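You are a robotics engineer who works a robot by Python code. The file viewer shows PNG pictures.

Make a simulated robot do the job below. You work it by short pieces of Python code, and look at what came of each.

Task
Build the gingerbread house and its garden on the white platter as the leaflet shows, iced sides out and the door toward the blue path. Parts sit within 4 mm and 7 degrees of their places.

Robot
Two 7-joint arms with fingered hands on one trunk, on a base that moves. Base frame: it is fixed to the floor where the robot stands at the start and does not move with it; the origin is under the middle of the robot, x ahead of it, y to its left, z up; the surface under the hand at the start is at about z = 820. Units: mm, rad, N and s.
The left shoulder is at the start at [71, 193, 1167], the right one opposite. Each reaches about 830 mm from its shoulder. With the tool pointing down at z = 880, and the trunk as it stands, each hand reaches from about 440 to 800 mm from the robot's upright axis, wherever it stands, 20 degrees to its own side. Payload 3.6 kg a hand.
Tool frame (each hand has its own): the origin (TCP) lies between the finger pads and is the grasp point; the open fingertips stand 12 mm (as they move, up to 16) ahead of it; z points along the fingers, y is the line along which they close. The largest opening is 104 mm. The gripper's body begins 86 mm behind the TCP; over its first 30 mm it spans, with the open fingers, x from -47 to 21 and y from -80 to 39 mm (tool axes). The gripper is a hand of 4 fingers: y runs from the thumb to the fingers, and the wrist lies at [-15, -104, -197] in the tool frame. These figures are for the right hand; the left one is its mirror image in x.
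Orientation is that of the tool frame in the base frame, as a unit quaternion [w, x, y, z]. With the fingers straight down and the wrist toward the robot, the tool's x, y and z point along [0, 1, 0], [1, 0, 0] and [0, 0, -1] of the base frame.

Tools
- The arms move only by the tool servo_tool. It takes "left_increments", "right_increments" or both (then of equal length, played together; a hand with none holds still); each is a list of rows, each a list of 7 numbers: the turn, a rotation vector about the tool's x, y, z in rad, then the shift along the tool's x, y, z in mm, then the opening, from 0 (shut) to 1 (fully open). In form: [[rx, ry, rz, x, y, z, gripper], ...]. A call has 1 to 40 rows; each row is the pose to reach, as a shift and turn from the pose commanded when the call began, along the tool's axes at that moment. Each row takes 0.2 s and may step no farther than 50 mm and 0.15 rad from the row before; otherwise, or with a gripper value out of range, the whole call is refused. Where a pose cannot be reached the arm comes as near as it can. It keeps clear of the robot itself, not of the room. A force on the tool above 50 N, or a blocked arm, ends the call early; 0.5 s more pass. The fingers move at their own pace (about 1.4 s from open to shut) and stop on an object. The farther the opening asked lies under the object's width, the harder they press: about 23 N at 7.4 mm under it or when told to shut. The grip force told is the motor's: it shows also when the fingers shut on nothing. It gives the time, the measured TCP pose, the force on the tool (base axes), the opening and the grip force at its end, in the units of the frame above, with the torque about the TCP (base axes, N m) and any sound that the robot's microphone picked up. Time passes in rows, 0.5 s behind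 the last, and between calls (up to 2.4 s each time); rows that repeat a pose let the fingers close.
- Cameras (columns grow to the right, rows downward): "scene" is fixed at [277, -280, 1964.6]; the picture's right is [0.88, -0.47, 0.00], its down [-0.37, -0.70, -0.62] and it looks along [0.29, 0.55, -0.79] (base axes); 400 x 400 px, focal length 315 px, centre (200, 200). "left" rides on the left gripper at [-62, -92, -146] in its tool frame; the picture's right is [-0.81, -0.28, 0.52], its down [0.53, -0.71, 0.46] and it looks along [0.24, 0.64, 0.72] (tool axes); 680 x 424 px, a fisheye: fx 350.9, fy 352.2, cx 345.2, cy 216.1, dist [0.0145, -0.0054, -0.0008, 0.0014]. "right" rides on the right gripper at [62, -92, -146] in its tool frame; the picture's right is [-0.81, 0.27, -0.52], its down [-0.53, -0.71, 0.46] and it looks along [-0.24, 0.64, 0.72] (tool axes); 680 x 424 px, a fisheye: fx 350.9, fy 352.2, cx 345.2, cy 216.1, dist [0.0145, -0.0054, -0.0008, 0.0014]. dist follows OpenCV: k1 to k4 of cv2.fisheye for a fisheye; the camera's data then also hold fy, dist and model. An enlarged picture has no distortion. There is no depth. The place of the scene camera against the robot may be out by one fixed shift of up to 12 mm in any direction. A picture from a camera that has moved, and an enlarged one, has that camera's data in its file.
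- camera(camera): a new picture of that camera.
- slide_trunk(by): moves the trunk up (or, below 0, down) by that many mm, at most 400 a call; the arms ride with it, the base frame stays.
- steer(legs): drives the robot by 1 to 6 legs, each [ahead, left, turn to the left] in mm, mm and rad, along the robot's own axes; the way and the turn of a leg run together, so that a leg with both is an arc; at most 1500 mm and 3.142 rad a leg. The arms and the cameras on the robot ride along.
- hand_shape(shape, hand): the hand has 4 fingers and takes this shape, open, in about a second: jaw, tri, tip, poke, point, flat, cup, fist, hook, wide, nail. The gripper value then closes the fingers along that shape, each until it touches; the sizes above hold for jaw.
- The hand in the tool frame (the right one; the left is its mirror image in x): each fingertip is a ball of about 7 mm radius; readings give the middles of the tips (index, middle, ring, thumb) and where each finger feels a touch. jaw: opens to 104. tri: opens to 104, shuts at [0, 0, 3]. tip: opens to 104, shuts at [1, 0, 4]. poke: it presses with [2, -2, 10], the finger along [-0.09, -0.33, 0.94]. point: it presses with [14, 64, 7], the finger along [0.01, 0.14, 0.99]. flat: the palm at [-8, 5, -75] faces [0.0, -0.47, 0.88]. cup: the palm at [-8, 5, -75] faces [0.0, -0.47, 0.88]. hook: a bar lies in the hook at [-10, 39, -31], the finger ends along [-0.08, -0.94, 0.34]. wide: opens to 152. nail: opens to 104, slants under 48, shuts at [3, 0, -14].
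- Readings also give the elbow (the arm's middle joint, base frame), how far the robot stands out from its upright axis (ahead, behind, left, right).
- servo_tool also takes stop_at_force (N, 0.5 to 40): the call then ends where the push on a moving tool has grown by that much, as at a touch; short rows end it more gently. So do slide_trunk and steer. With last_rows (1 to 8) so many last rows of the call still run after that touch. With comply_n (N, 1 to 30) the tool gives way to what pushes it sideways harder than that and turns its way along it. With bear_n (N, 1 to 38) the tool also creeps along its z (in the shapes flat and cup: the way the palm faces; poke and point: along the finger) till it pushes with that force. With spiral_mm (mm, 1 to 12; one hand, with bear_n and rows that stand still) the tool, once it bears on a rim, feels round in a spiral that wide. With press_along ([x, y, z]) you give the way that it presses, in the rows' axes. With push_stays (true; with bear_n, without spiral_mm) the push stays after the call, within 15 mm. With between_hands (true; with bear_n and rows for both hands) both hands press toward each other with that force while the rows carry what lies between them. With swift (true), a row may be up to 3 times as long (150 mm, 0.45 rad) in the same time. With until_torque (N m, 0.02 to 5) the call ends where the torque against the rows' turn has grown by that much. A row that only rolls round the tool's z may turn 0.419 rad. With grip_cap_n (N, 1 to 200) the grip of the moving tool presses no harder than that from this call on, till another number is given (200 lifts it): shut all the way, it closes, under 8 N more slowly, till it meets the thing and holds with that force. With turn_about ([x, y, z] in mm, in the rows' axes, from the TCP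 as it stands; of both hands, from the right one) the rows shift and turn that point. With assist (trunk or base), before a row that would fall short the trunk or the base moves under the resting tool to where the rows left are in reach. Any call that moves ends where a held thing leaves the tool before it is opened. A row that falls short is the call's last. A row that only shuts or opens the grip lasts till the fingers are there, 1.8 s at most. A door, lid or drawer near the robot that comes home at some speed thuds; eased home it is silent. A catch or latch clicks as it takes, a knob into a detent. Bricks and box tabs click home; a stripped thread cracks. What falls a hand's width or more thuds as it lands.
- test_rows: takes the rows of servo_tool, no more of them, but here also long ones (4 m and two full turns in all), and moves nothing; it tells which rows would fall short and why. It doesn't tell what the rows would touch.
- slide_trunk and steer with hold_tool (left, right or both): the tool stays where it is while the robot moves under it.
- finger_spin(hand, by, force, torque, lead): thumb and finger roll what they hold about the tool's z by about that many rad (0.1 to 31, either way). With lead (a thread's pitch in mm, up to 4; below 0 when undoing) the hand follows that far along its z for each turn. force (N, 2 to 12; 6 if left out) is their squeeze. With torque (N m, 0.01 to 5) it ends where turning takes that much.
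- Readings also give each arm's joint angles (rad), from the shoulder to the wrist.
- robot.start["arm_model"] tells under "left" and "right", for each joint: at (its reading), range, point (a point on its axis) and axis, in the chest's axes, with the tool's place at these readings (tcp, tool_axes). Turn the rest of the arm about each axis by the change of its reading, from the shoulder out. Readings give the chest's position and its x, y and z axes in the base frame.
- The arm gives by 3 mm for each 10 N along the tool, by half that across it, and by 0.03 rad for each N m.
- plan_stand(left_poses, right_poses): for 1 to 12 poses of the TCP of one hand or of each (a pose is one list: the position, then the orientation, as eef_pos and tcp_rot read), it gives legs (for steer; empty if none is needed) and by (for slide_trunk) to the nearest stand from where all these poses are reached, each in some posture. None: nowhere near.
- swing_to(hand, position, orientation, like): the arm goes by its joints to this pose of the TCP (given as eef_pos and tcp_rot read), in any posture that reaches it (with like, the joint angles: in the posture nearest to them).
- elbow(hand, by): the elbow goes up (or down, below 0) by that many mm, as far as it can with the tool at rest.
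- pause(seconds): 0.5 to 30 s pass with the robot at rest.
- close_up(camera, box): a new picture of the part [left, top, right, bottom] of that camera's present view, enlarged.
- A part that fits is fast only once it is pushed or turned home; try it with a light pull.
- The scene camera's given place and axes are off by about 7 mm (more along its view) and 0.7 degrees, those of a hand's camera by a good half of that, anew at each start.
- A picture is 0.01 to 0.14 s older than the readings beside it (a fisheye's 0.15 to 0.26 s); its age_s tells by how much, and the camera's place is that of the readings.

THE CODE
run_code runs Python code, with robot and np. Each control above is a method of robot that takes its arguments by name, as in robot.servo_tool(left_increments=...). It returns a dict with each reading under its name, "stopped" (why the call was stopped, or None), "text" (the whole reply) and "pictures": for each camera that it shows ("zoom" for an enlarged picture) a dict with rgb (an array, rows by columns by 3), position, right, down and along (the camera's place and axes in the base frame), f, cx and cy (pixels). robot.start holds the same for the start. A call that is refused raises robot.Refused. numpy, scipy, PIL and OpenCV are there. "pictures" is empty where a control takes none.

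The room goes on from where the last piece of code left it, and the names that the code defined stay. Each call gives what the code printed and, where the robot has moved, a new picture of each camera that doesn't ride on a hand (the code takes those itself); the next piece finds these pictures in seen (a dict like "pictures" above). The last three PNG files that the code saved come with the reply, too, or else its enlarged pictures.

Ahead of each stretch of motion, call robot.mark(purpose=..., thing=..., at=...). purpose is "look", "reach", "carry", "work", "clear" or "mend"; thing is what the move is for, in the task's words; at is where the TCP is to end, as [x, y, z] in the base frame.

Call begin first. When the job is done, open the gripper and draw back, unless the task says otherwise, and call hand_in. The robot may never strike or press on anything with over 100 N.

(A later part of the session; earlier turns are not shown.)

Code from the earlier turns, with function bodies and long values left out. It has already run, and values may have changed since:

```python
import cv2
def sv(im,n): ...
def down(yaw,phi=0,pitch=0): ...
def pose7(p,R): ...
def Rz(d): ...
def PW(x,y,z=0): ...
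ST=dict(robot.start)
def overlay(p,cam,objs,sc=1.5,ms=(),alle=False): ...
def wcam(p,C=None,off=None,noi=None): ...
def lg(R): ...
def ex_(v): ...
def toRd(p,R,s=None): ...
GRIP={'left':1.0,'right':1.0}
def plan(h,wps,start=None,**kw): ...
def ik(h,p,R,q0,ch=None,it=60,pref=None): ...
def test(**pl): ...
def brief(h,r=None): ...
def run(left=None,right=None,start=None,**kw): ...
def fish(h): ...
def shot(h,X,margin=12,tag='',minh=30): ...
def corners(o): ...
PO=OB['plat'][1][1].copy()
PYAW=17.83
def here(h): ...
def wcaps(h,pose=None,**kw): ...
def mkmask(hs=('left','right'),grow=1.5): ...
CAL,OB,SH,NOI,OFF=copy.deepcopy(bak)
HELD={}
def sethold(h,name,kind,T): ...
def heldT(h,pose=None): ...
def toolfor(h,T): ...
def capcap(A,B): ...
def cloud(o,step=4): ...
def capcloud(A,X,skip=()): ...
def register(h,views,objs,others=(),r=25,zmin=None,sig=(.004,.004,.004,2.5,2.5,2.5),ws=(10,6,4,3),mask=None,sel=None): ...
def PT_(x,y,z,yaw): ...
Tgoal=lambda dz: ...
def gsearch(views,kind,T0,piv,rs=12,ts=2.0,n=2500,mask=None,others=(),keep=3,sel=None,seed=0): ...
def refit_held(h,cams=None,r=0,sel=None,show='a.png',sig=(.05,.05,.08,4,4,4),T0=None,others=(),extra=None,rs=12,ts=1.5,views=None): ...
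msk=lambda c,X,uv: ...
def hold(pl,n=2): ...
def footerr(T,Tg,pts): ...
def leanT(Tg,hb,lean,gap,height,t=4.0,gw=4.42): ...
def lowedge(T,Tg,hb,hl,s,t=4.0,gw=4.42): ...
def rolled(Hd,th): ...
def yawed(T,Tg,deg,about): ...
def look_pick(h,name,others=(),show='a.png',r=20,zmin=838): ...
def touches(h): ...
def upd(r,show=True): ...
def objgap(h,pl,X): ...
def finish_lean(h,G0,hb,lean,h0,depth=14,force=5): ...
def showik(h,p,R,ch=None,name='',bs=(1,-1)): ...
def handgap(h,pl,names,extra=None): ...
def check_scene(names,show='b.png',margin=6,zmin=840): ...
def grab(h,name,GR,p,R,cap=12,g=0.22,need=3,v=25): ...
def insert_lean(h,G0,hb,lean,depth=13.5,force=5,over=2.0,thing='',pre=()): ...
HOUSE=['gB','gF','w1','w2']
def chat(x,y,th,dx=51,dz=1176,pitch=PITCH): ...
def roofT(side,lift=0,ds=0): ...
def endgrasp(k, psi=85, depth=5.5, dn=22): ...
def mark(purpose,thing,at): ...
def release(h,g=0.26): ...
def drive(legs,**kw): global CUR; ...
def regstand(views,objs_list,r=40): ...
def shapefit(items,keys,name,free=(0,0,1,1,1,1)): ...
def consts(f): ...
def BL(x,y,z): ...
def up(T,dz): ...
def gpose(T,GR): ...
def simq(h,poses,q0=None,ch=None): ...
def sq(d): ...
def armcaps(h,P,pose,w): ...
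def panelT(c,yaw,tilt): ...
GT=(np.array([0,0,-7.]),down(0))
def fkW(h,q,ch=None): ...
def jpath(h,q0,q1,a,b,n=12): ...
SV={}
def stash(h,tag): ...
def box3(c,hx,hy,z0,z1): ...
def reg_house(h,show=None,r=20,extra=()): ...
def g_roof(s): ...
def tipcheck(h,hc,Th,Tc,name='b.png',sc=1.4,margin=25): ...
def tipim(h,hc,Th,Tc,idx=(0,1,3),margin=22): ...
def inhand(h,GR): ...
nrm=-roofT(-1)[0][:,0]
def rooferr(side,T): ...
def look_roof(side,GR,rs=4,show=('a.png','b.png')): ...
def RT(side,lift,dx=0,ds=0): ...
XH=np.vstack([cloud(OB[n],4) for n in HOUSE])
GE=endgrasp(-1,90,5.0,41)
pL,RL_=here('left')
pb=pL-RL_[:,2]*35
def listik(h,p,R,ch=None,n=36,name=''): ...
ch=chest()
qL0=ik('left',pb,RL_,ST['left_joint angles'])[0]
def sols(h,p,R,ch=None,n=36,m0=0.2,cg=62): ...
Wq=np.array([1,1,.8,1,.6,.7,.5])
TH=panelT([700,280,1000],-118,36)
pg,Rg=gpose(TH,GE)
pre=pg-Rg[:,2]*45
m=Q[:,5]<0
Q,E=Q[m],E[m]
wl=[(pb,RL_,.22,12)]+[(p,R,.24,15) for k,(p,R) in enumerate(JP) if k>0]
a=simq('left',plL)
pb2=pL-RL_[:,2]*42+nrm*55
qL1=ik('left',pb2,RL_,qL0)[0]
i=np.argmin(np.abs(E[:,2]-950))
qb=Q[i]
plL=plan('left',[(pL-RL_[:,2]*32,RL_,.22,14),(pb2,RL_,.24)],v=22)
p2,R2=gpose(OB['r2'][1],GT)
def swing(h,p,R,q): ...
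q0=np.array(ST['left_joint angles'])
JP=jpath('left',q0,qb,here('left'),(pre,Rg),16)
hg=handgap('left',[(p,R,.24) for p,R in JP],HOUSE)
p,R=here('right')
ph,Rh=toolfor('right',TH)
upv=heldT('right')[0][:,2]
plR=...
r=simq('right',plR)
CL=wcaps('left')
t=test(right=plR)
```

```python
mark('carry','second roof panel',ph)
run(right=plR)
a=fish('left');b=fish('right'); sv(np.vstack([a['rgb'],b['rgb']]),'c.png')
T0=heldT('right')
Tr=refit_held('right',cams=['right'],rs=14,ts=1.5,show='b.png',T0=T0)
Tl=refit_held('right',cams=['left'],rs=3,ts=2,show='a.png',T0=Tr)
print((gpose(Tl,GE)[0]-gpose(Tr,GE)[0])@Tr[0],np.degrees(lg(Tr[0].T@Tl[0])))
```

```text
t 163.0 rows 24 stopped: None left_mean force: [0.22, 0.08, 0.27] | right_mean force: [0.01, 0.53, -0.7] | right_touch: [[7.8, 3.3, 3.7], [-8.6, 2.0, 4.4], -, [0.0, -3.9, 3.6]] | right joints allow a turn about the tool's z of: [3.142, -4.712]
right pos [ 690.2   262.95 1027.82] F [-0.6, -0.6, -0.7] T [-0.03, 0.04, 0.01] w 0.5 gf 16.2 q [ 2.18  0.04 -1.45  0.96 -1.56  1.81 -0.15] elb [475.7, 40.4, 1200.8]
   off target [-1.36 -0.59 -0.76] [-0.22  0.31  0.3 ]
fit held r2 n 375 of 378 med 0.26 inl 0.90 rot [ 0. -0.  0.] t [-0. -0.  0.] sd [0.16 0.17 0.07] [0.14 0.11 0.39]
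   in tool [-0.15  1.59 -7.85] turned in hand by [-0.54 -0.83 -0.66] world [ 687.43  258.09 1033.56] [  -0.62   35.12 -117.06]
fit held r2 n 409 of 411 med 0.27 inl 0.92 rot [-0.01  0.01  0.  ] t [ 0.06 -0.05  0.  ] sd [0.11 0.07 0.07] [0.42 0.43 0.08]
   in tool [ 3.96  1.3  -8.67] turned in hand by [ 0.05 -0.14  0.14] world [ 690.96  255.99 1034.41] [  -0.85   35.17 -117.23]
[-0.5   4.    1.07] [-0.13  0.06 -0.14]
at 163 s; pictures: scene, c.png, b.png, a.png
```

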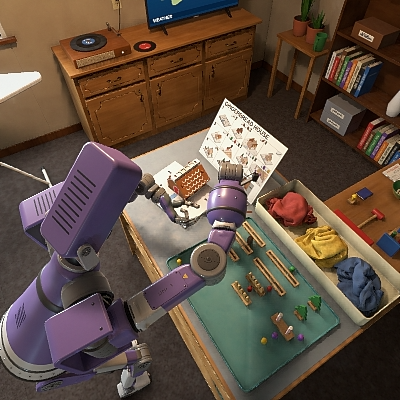

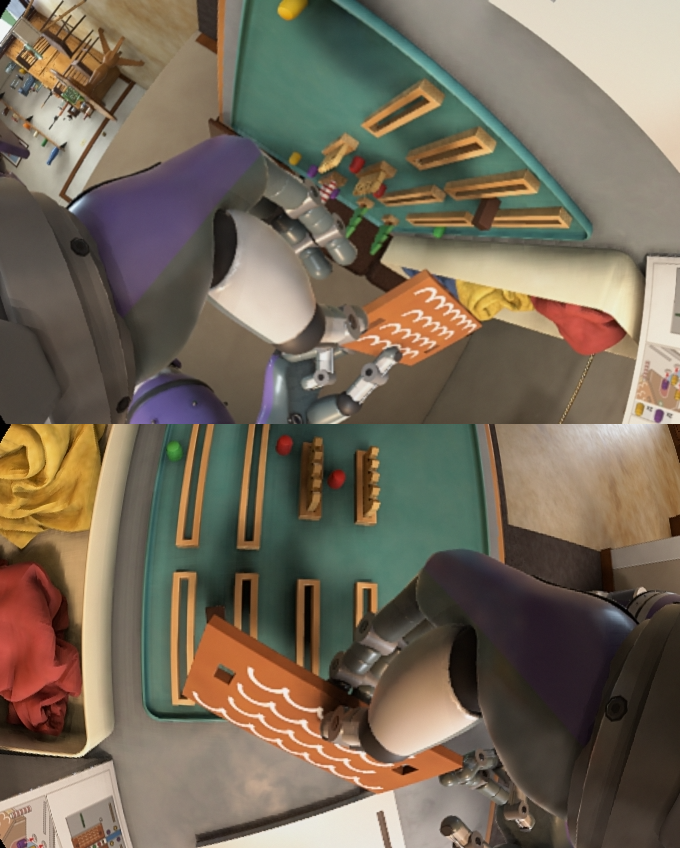

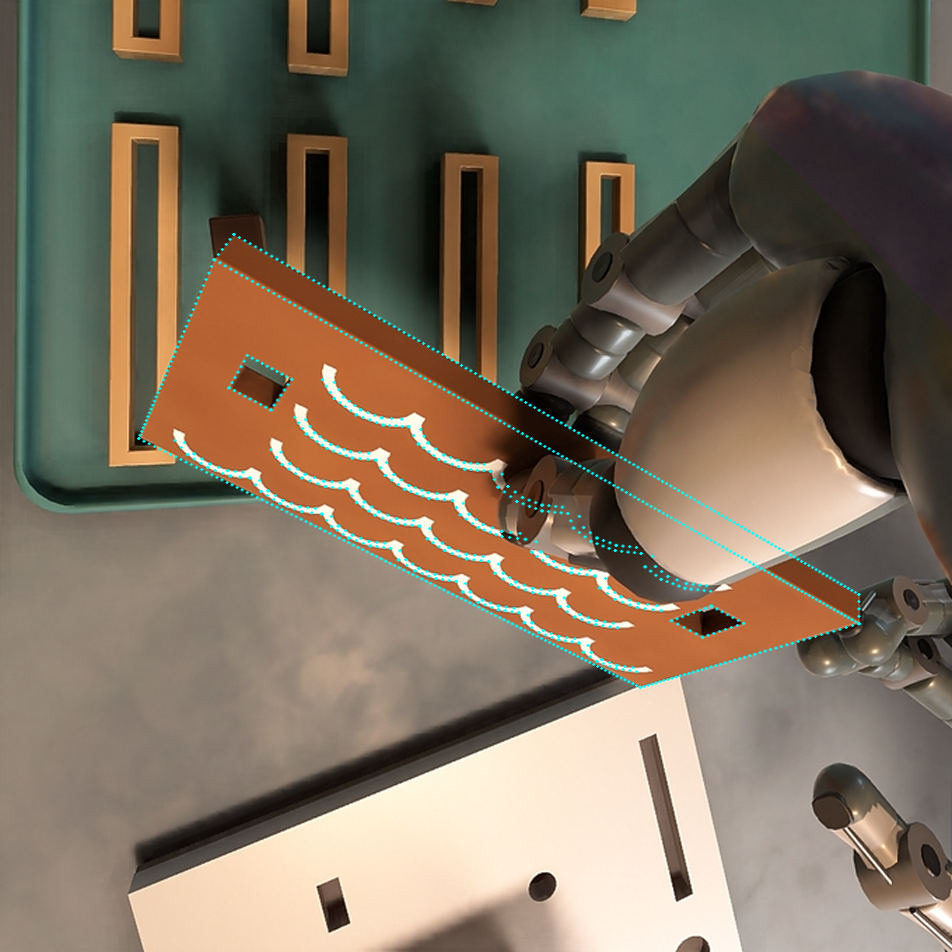

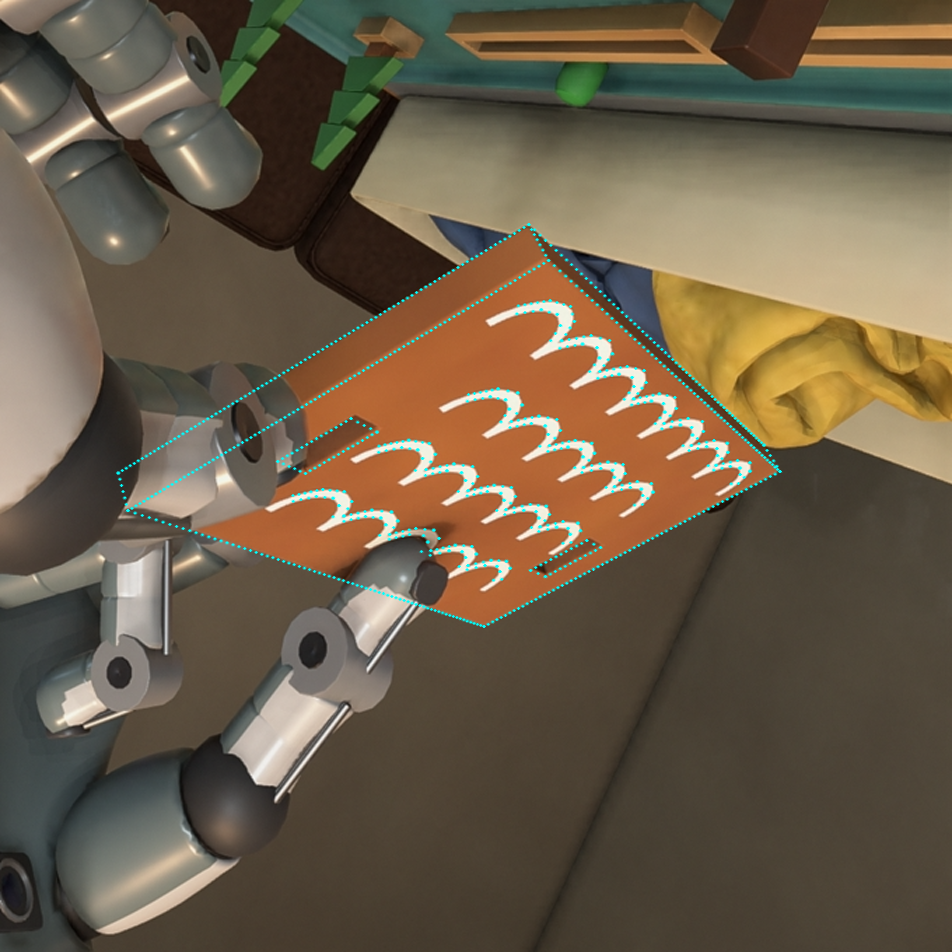

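```python
try:
    z=shot('right',[PW(x,y,0) for x in(-165,75) for y in(-160,-90)],margin=10); register('right',[z],[OB['plat']],others=[('roof',Tr)]+[OB[n] for n in HOUSE],r=20)
except Exception as e: print('reg',e)
stash('right','R3'); SV['R3','green']=shot('right',box3((842,62),14,18,822,848),margin=10,tag='green'); SV['L3','green']=shot('left',box3((842,62),14,18,822,848),margin=10,tag='green'); SV['L3','chim']=shot('left',box3((774,208),14,14,822,864),margin=8,tag='chim')
pg,Rg=gpose(Tl,GE)
pl=hold(plan('left',[(pg-Rg[:,2]*16,Rg,.24,8),(pg,Rg,.2)],v=16,acc=1.5,dec=2.5))
run(left=pl)
Tl=refit_held('right',cams=['left'],rs=3,ts=1.5,show='a.png',T0=Tl)
p,R=here('left'); pg,Rg=gpose(Tl,GE); print('needed move in tool',(pg-p)@R,np.degrees(lg(R.T@Rg)),ST['left_fingertips'])
Tr=refit_held('right',cams=['right'],rs=3,ts=2,show=None,T0=Tr)
z=tipcheck('left','right',Tl,Tr)
```

```text
register right n 231 inl 0.99 hand is off its reading by [ 3.22 -2.    0.17] [ 0.07 -0.03 -0.05]
t 164.5 rows 7 stopped: None left_mean force: [0.27, 0.18, -0.47] | right_mean force: [-0.3, -0.19, -0.6] | right_touch: [[8.8, 3.3, 3.1], [-7.7, 2.7, 4.2], -, [0.9, -4.2, 2.7]] | left joints allow a turn about the tool's z of: [2.967, -2.618]
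left pos [ 634.04  311.06 1001.99] F [-0.3, 0.2, 0.2] T [-0.03, -0.01, 0.0] w 21.2 gf 0.1 q [ 0.85  0.71 -0.29  2.13  1.33 -0.96 -2.45] elb [274.8, 605.7, 947.2]
   off target [ 1.16 -0.65  0.16] [-0.16 -0.16  0.17]
fit held r2 n 380 of 380 med 0.20 inl 0.97 rot [ 0.  0. -0.] t [-0.01  0.01  0.  ] sd [0.12 0.08 0.08] [0.37 0.43 0.1 ]
   in tool [ 3.67  0.59 -8.56] turned in hand by [-0.04  0.06  0.18] world [ 691.01  256.6  1034.69] [  -0.89   35.13 -117.35]
needed move in tool [-0.3  -0.67 -1.54] [-0.35 -0.05  0.03] [[-8.6, 17.6, 3.7], [8.4, 16.9, 3.8], [24.3, -7.1, -55.7], [0.1, -18.3, 2.3]]
fit held r2 n 368 of 372 med 0.27 inl 0.89 rot [-0.    0.01  0.  ] t [ 0.01  0.   -0.  ] sd [0.16 0.18 0.07] [0.15 0.12 0.39]
   in tool [ 0.18  1.55 -7.8 ] turned in hand by [-0.1   0.2  -0.04] world [ 687.74  257.87 1033.52] [  -0.66   35.03 -117.29]
tips in panel [[ 18.24 -71.19 -49.28]
 [ 17.53 -71.11 -32.28]
 [-17.65 -72.82 -40.6 ]]
at 165 s; pictures: scene, a.png, b.png
```

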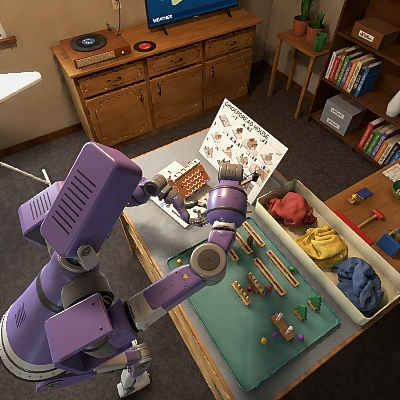

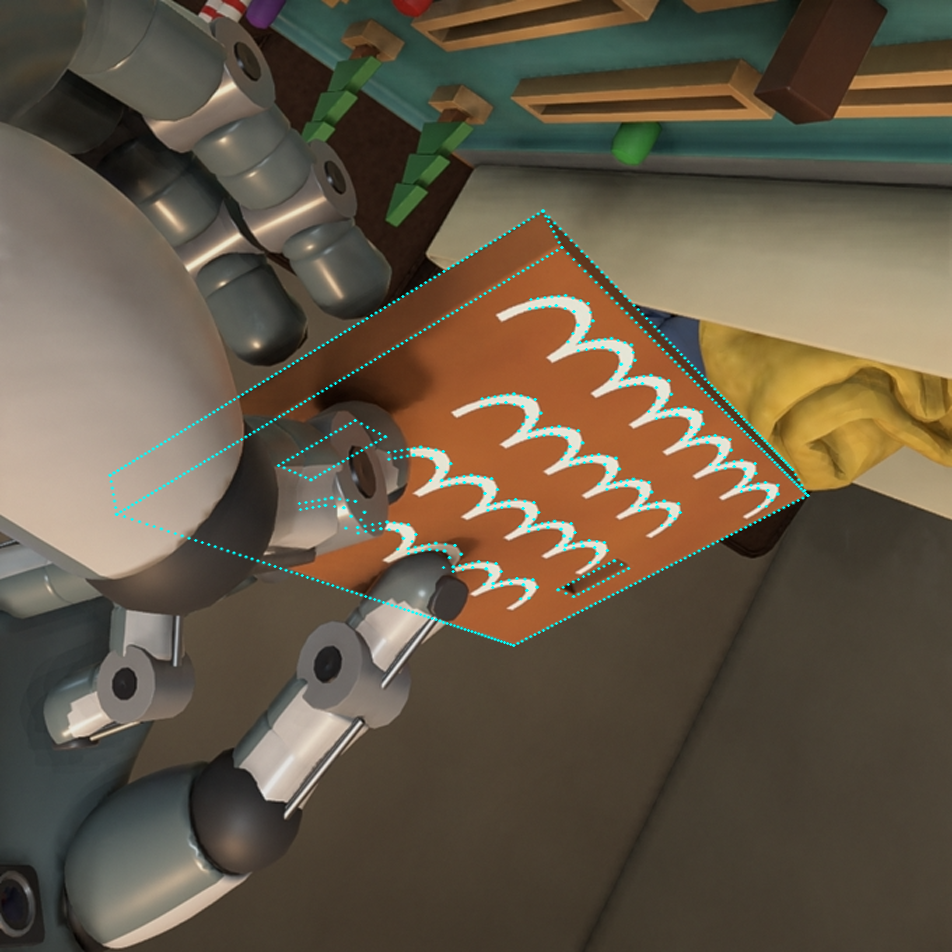

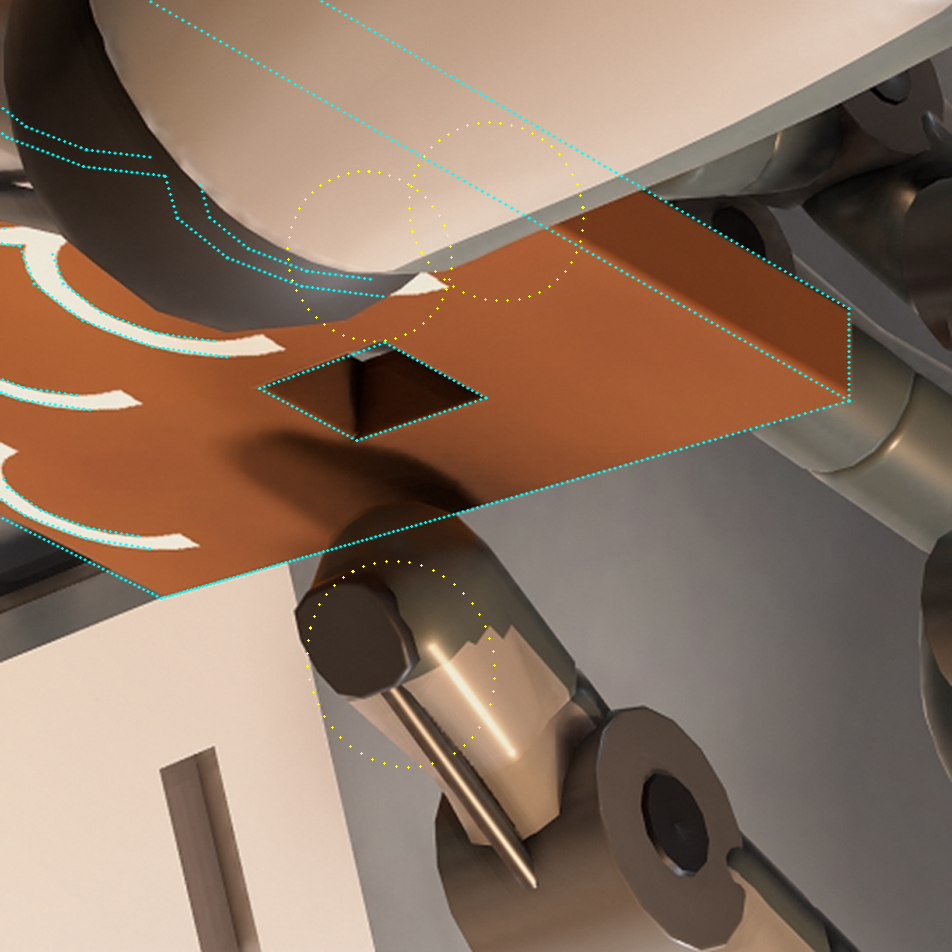

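```python
r=upd(robot.servo_tool(left_increments=[[0,0,0,-0.3,-0.6,-1.3,0.2],[0,0,0,-0.3,-0.6,-1.3,0.0]],grip_cap_n=22)); GRIP['left']=0.0
for k in('left_touch','left_fingertips','left_gripper_width','left_grip_force','left_contact_force','right_contact_force','right_touch','clock'): print(k,r.get(k))
Tl=refit_held('right',cams=['left'],rs=5,ts=1.5,show='a.png',T0=Tl)
p,R=here('left'); print('panel end edge in left tool',((Tl[0]@np.array([0,-78.05,-41])+Tl[1])-p)@R,np.degrees(lg(R.T@gpose(Tl,GE)[1])))
```

```text
left_touch [[-8.5, 2.9, 4.2], [7.5, 2.4, 4.4], None, [-1.2, -4.1, 2.7]]
left_fingertips [[-8.3, 7.2, 4.1], [7.7, 7.6, 4.5], [24.8, -7.2, -59.8], [-1.2, -8.6, 2.6]]
left_gripper_width 0.0
left_grip_force 22.2
left_contact_force [-0.6, 0.1, 0.3]
right_contact_force [-0.2, 0.2, -0.6]
right_touch [[9.3, 3.6, 3.8], [-8.5, 3.1, 4.4], None, [1.5, -4.2, 2.9]]
clock 166.2
fit held r2 n 390 of 390 med 0.27 inl 0.94 rot [-0.  0.  0.] t [0. 0. 0.] sd [0.12 0.07 0.07] [0.36 0.37 0.08]
   in tool [ 2.82  1.06 -8.7 ] turned in hand by [ 1.14 -0.12 -0.06] world [ 690.08  256.74 1034.45] [  -0.73   36.2  -117.19]
panel end edge in left tool [-0.49  0.2  -1.54] [-0.04  0.02  1.1 ]
at 166 s; pictures: scene, a.png
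```

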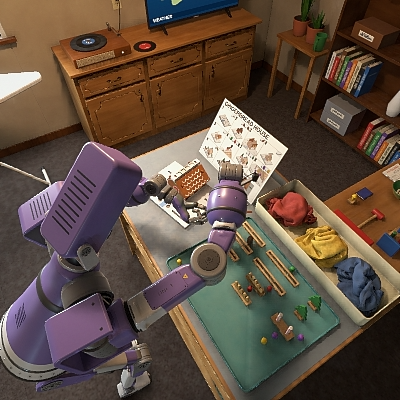

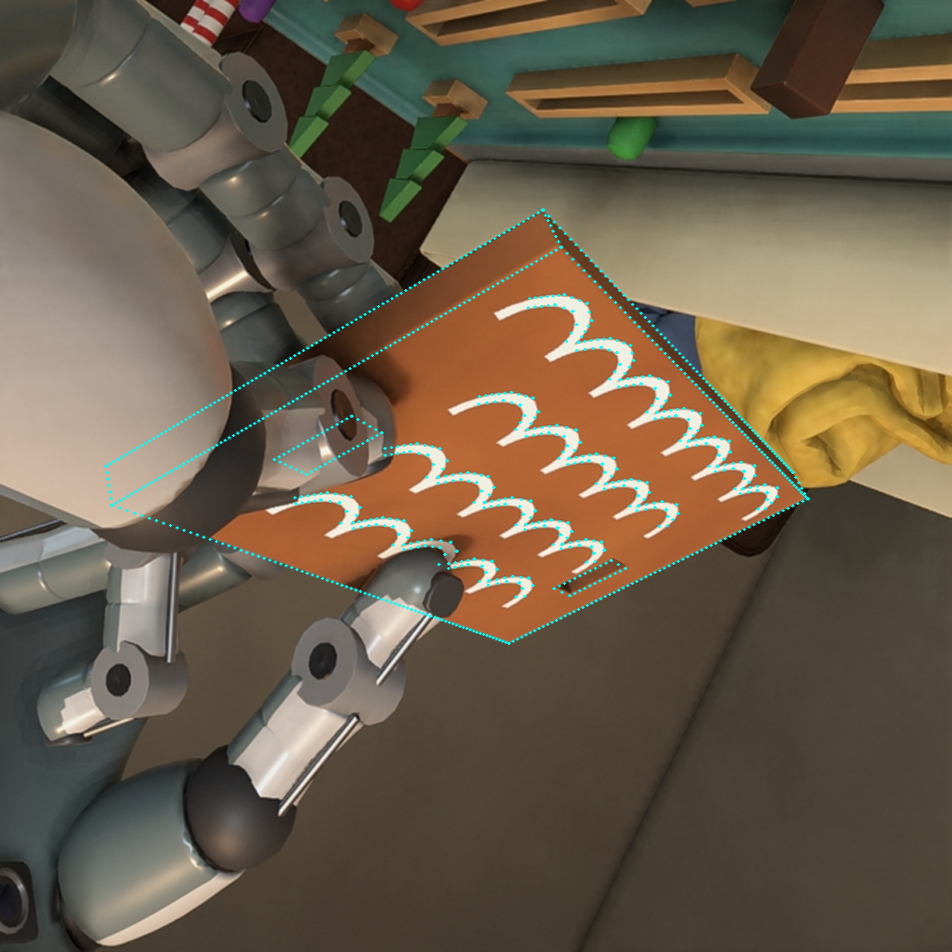

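```python
sethold('left','r2','roof',Tl)
release('right',0.32)
print(HELD.keys(),ST['left_touch'])
T=refit_held('left',cams=['left'],rs=10,ts=1.5,show='a.png'); inhand('left',GE)
pL,RL_=here('left'); pR,RR_=here('right')
nrm2=-roofT(1)[0][:,0]
pf,Rf=toolfor('left',RT(1,36,-2))
def frac(Ra,Rb,t): return ex_(lg(Rb@Ra.T)*t)@Ra
plL=[(pL,RL_,0)]*3+hold(plan('left',[(np.array([655,450,1022.]),frac(RL_,Rf,.35),0,70),(pf+nrm2*35+[14,-35,50],frac(RL_,Rf,.88),0,45),(pf+nrm2*22,Rf,0,15),(pf,Rf,0)],v=32,w=.1,acc=3,dec=3.5))
a=simq('left',plL); print(len(plL),sq(a)); print([P[3].round().tolist() for P in a['P'][::4]])
print('panel-house',objgap('left',plL,XH)); print('hand-house',handgap('left',plL,HOUSE))
print('panel xmax',[round(corners(('roof',heldT('left',ps)))[:,0].max()) for ps in plL])
park=(np.array([445,-110,1030.]),down(5))
plR=plan('right',[(pR-RR_[:,2]*38,RR_,.32,18),(pR+[-70,-170,45],frac(RR_,park[1],.45),.32,70),park+(.32,)],v=42,w=.13); r=simq('right',plR); print(len(plR),sq(r))
print('panel-right',[capcloud(wcaps('right',plR[min(i,len(plR)-1)],w=30),cloud(('roof',heldT('left',ps)),6))[0] for i,ps in enumerate(plL[:12])])
t=test(left=plL,right=plR)
```

```text
released: w 30.2 touch None F [-0.7, 0.9, 0.1]
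dict_keys(['left']) [[-5.1, 3.8, 4.6], [8.1, 2.8, 2.2], None, [-0.1, -3.6, 2.9]]
fit held r2 n 405 of 405 med 0.25 inl 0.95 rot [-0.  0. -0.] t [ 0. -0.  0.] sd [0.12 0.07 0.07] [0.32 0.33 0.07]
   in tool [41.62 -1.32 76.59] turned in hand by [-0.14  0.18 -3.54] world [ 690.84  258.12 1036.45] [  -0.68   32.69 -117.31]
end edge in tool [ 0.36  0.18 -1.31] turn [-0.18  0.21 -2.43]
21 q [-0.25  1.07  0.53  2.15  0.86 -0.45 -2.  ] err 0.0 marg 0.32 step 0.4 cam 93 q6 0.41 elb 952 ext (325, 344)
[[274.0, 615.0, 952.0], [268.0, 643.0, 981.0], [217.0, 697.0, 1049.0], [132.0, 705.0, 1061.0], [83.0, 684.0, 1034.0], [89.0, 691.0, 1045.0]]
panel-house [183, 183, 183, 178, 166, 147, 128, 106, 84, 65, 40, 28, 24, 32, 51, 51, 42, 29, 25, 25, 25]
hand-house [82, 82, 82, 80, 77, 75, 77, 83, 94, 82, 62, 39, 29, 28, 33, 33, 24, 15, 12, 12, 12]
panel xmax [782, 782, 782, 783, 787, 793, 800, 803, 802, 795, 784, 774, 764, 753, 742, 735, 733, 735, 736, 736, 736]
21 q [ 1.83  1.9  -1.08  2.48 -1.67  1.12 -2.53] err 3.8 marg 0.03 step 0.22 cam 93 q6 1.12 elb 1168 ext (250, 557)
panel-right [8.3, 21.4, 33.1, 50.7, 83.3, 130.2, 184.3, 239.1, 293.4, 346.2, 388.2, 427.7]
every row is in reach
at 168 s; pictures: scene, a.png
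```

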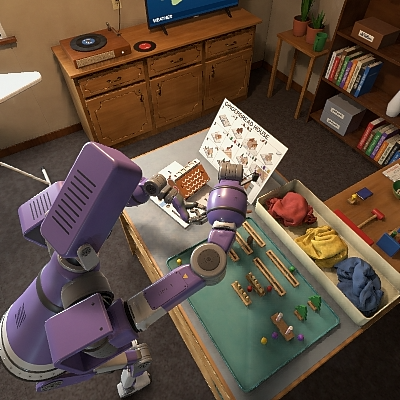

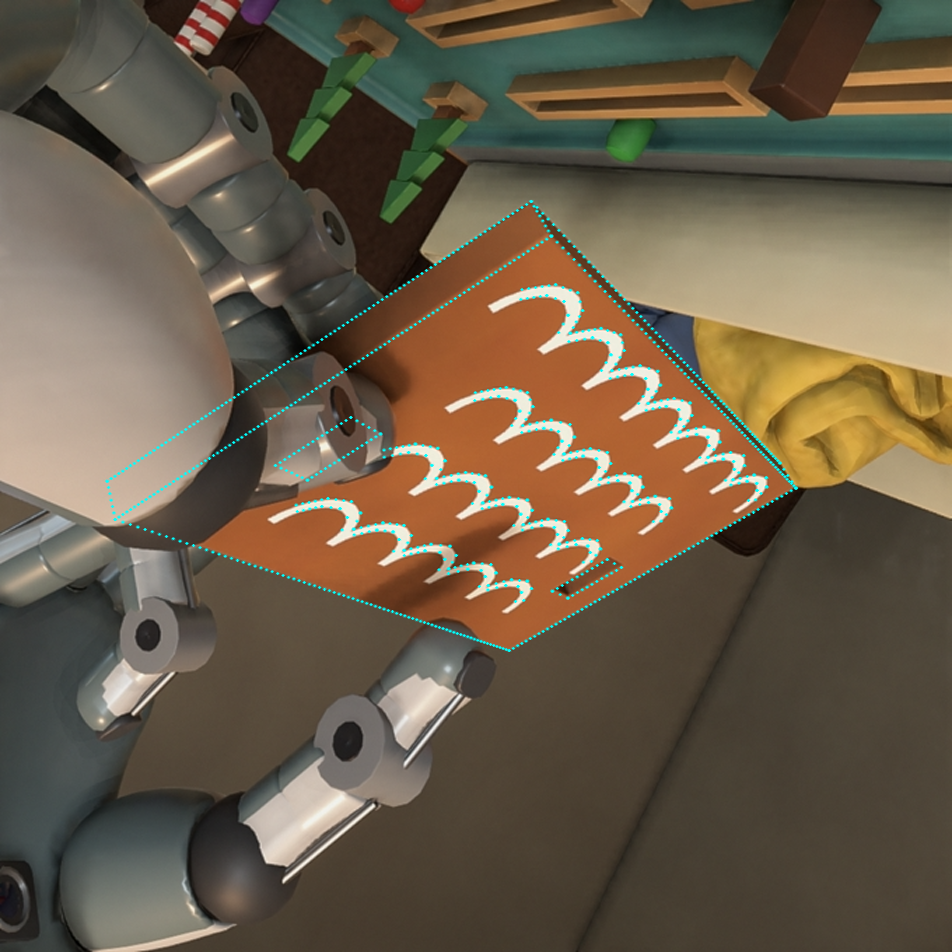

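```python
plL=[(pL,RL_,0)]*3+hold(plan('left',[(np.array([655,450,1038.]),frac(RL_,Rf,.35),0,70),(pf+nrm2*35+[14,-30,66],frac(RL_,Rf,.88),0,45),(pf+nrm2*24,Rf,0,15),(pf,Rf,0)],v=32,w=.1,acc=3,dec=3.5))
a=simq('left',plL); print(len(plL),sq(a)); og=objgap('left',plL,XH); print(og)
park=(np.array([552,-150,1000.]),down(-25))
plR=plan('right',[(pR-RR_[:,2]*38,RR_,.32,18),(pR+[-40,-190,35],frac(RR_,park[1],.5),.32,70),park+(.32,)],v=40,w=.12); r=simq('right',plR); print(len(plR),sq(r))
t=test(left=plL,right=plR)
if 'every row' in t and min(og)>=24:
    mark('carry','second roof panel',toolfor('left',roofT(1))[0])
    run(left=plL,right=plR)
    a=fish('left');b=fish('right'); sv(np.vstack([a['rgb'],b['rgb']]),'b.png')
    T=look_roof(1,GE,rs=14)
```

```text
22 q [-0.24  1.07  0.53  2.15  0.87 -0.45 -2.01] err 0.0 marg 0.32 step 0.32 cam 93 q6 0.45 elb 952 ext (325, 344)
[183, 183, 183, 179, 168, 152, 137, 117, 99, 80, 58, 45, 41, 41, 57, 63, 55, 42, 29, 25, 25, 25]
18 q [ 2.16  1.5  -1.54  2.21 -2.08  1.4  -1.97] err 0.0 marg 0.27 step 0.18 cam 93 q6 1.4 elb 1167 ext (323, 557)
every row is in reach
t 172.3 rows 22 stopped: None left_mean force: [0.16, 0.17, -0.86] | left_touch: [[-9.6, 1.5, 3.9], [5.7, 3.4, 3.8], -, [-0.9, -4.8, 3.2]] | right_mean force: [0.38, -0.06, 0.19] | left joints allow a turn about the tool's z of: [2.618, -3.142] | right joints allow a turn about the tool's z of: [5.236, -0.698]
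left pos [576.49 638.91 935.86] F [-0.2, -0.4, -1.2] T [-0.04, 0.0, -0.01] w 0.0 gf 22.7 q [ 0.09  0.67  0.54  2.16  1.02 -0.84 -2.47] elb [93.0, 615.5, 937.7]
   off target [-2.3  -0.55 -1.11] [-0.03 -0.13 -0.  ]
right pos [ 551.85 -148.69 1000.63] F [0.6, 0.0, -0.5] T [-0.01, -0.01, 0.0] w 30.6 gf 0.1 q [ 2.42  1.5  -1.81  2.21 -2.08  1.38 -1.95] elb [215.7, -285.7, 1174.4]
   off target [-0.15  1.31  0.63] [ 0.13  0.06 -0.25]
register left n 144 inl 0.88 hand is off its reading by [ 0.84 -0.73  1.04] [ 0.02 -0.12 -0.05]
fit held r2 n 408 of 409 med 0.42 inl 0.86 rot [-0. -0.  0.] t [ 0.01  0.   -0.  ] sd [0.11 0.07 0.08] [0.6  0.08 0.11]
   in tool [34.12  5.88 79.78] turned in hand by [-2.78 -4.37  6.24] world [662.12 634.91 956.  ] [ -7.5   50.96 -76.67]
end edge in tool [-0.81 -0.62 -0.91] turn [-2.87 -4.22  3.8 ]
  hole at x'=-60: lift 34.5, toward back -2.92, up the slope -2.47
  hole at x'=60: lift 29.8, toward back -3.37, up the slope -11.75
  rot (normal, long, slope axes) [-4.3   6.14 -2.48]
at 172 s; pictures: scene, b.png, a.png
```

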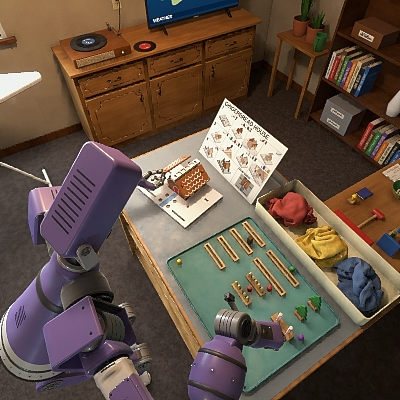

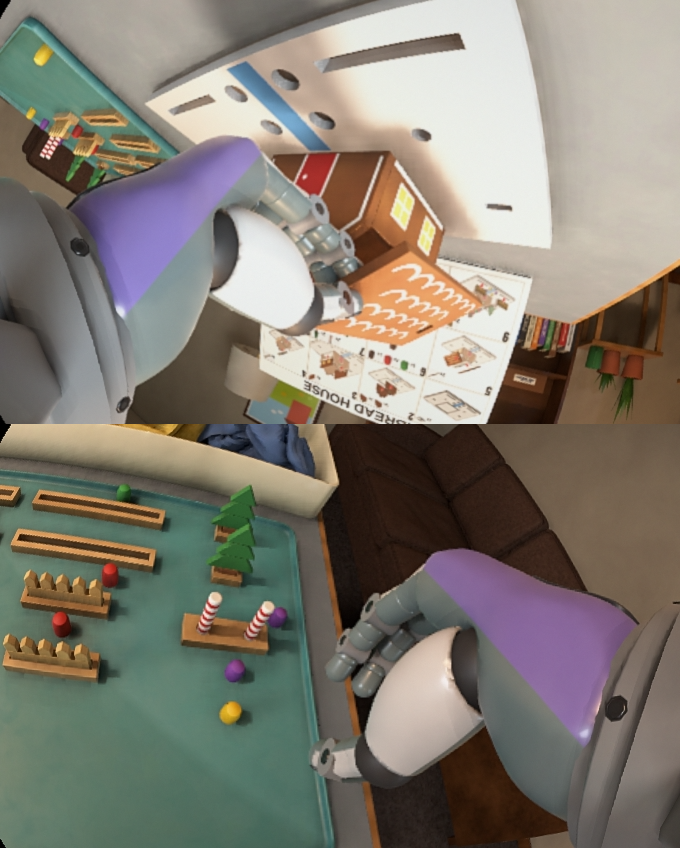

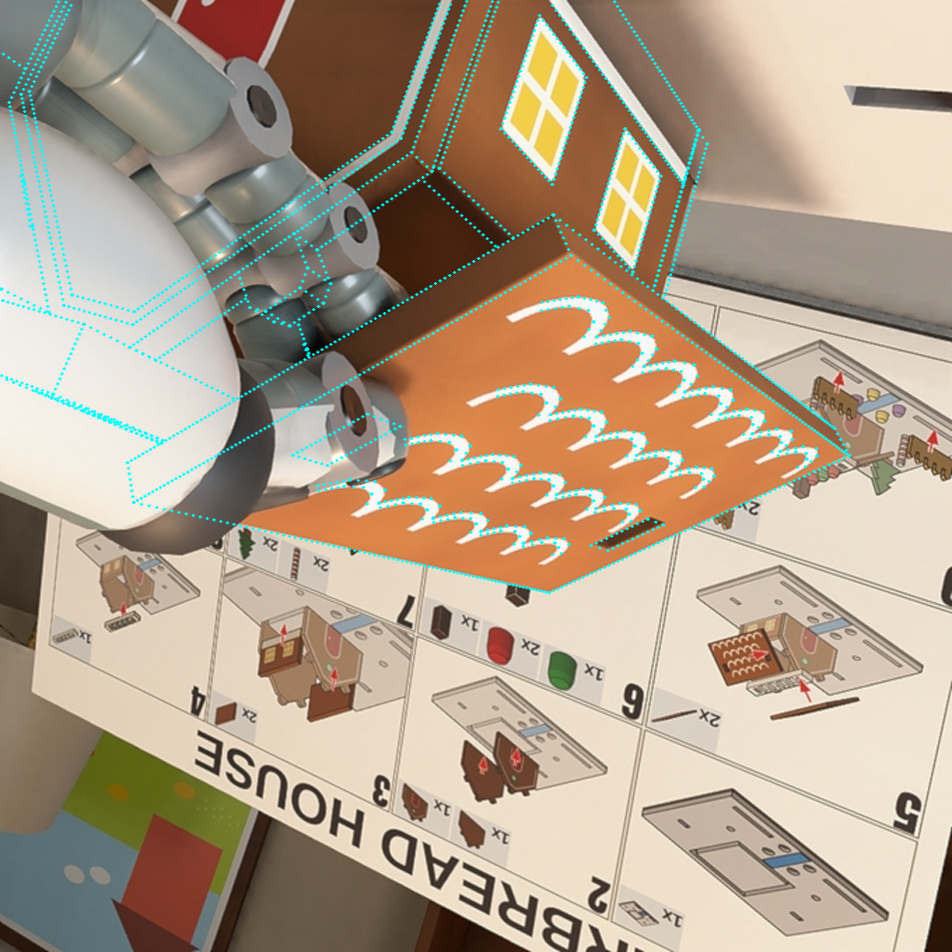

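```python
def reg_multi(h,sets,r=12,show=None,extra=()):
    zs=[shot(h,np.array(X),margin=12,tag='house') for X in sets]; oth=[(v[1],heldT(k)) for k,v in HELD.items()]+list(extra)
    objs=[OB['plat']]+[OB[n] for n in HOUSE]; mk0=mkmask()
    def mk(cam,X,uv):
        L=(X-PO)@Rz(PYAW); return mk0(cam,X,uv)|(L[:,2]<-0.5)
    register(h,zs,objs,others=oth,r=r,mask=mk)
    if show: sv(np.hstack([cv2.resize(overlay(z,wcam(z),objs+oth,1.2),(816,816)) for z in zs]),show)
SETL=[[PW(x,y,0) for x in(-150,-75) for y in(-35,135)],[PW(x,y,z) for x in(-64,64) for y in(10,62) for z in(0,56)]+[PW(5,135,0)]]
def look_roof(side,GR,rs=4,sets=SETL):
    reg_multi('left',sets,show='b.png'); T=refit_held('left',cams=['left'],rs=rs,ts=1.0,show='a.png',extra=[OB[n] for n in HOUSE]); inhand('left',GR); rooferr(side,T); return T
T=look_roof(1,GE)
pg,Rg=toolfor('left',RT(1,16.5,-0.9)); pm,Rm=toolfor('left',RT(1,26,-1.6))
pl=hold(plan('left',[(pm,Rm,0,5),(pg,Rg,0)],v=8,w=.045,acc=1.5,dec=2))
print(len(pl),objgap('left',pl,XH)); print(sq(simq('left',pl)))
```

```text
register left n 996 inl 0.79 hand is off its reading by [ 0.98 -0.85 -0.27] [ 0.15 -0.16 -0.04]
fit held r2 n 398 of 398 med 0.40 inl 0.87 rot [-0. -0. -0.] t [ 0.03  0.   -0.  ] sd [0.11 0.07 0.09] [0.62 0.09 0.11]
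   in tool [34.13  5.88 79.79] turned in hand by [-0.01  0.01 -0.02] world [662.26 634.76 954.75] [ -7.4   51.06 -76.6 ]
end edge in tool [-0.8  -0.64 -0.89] turn [-2.89 -4.22  3.78]
  hole at x'=-60: lift 33.5, toward back -2.81, up the slope -3.27
  hole at x'=60: lift 28.9, toward back -3.25, up the slope -12.45
  rot (normal, long, slope axes) [-4.25  6.23 -2.42]
8 [16, 16, 15, 13, 7, 6, 6, 6]
q [-0.21  1.03  0.39  2.1   0.77 -0.23 -1.96] err 0.1 marg 0.36 step 0.25 cam 93 q6 0.23 elb 991 ext (337, 350)
at 172 s; pictures: b.png, a.png
```

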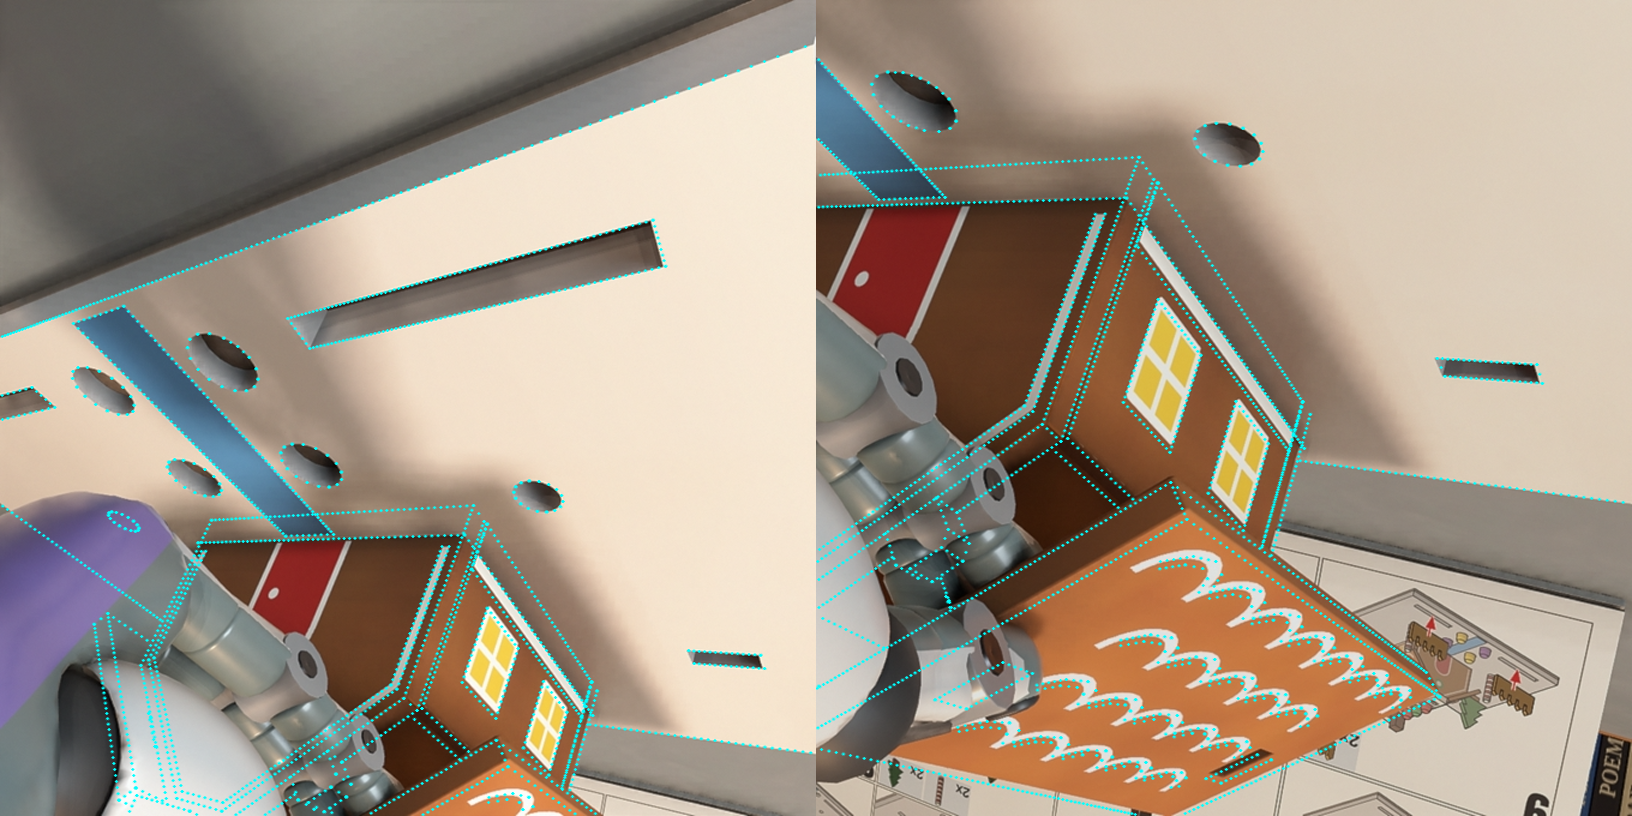

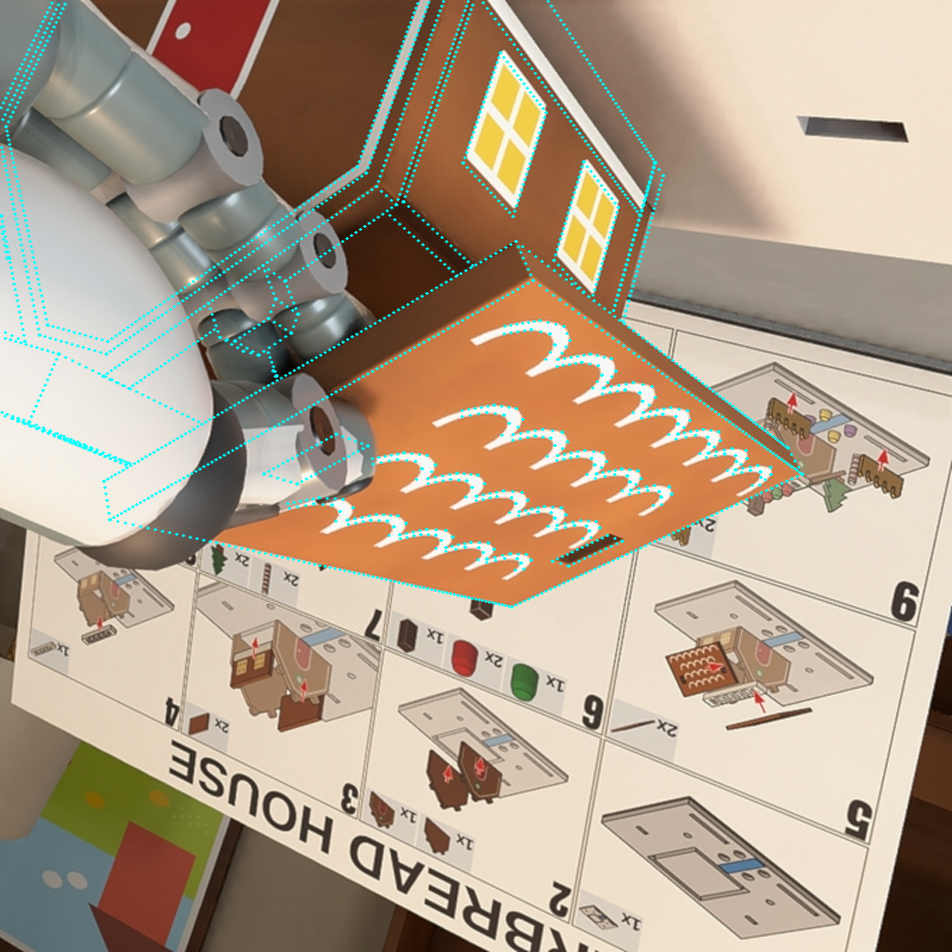

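```python
run(left=pl)
T=look_roof(1,GE,rs=6)
z=shot('scene',corners(('roof',T)),margin=8); sv(overlay(z,wcam(z),[('roof',T)]+[OB[n] for n in HOUSE],2.2),'c.png')
```

```text
t 174.0 rows 8 stopped: None left_mean force: [-0.36, -0.11, -0.87] | left_touch: [[-11.3, 2.1, 4.0], [11.7, 1.4, 3.7], -, [-1.7, -5.2, 3.0]] | right_mean force: [-0.33, -0.44, -0.03] | left joints allow a turn about the tool's z of: [2.793, -2.967]
left pos [586.34 626.34 925.67] F [0.1, 0.6, -0.3] T [-0.01, 0.03, -0.01] w 0.0 gf 22.0 q [ 0.1   0.6   0.49  2.1   1.13 -0.69 -2.62] elb [92.8, 595.3, 921.5]
   off target [2.33 1.18 2.12] [ 0.    0.3  -0.06]
register left n 977 inl 0.84 hand is off its reading by [-0.65 -0.55 -1.54] [ 0.04 -0.01  0.02]
fit held r2 n 411 of 411 med 0.36 inl 0.92 rot [-0. -0. -0.] t [-0.  0.  0.] sd [0.12 0.07 0.08] [0.51 0.09 0.07]
   in tool [34.21  0.93 79.95] turned in hand by [ 0.99 -0.32 -5.81] world [666.7  625.87 955.78] [  0.06  39.25 -71.94]
end edge in tool [-0.68 -0.64 -1.  ] turn [-2.12 -4.42 -2.07]
  hole at x'=-60: lift 18.1, toward back 0.83, up the slope 0.68
  hole at x'=60: lift 18.7, toward back 0.83, up the slope 0.14
  rot (normal, long, slope axes) [-0.24 -5.75  0.34]
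at 174 s; pictures: scene, b.png, a.png, c.png
```

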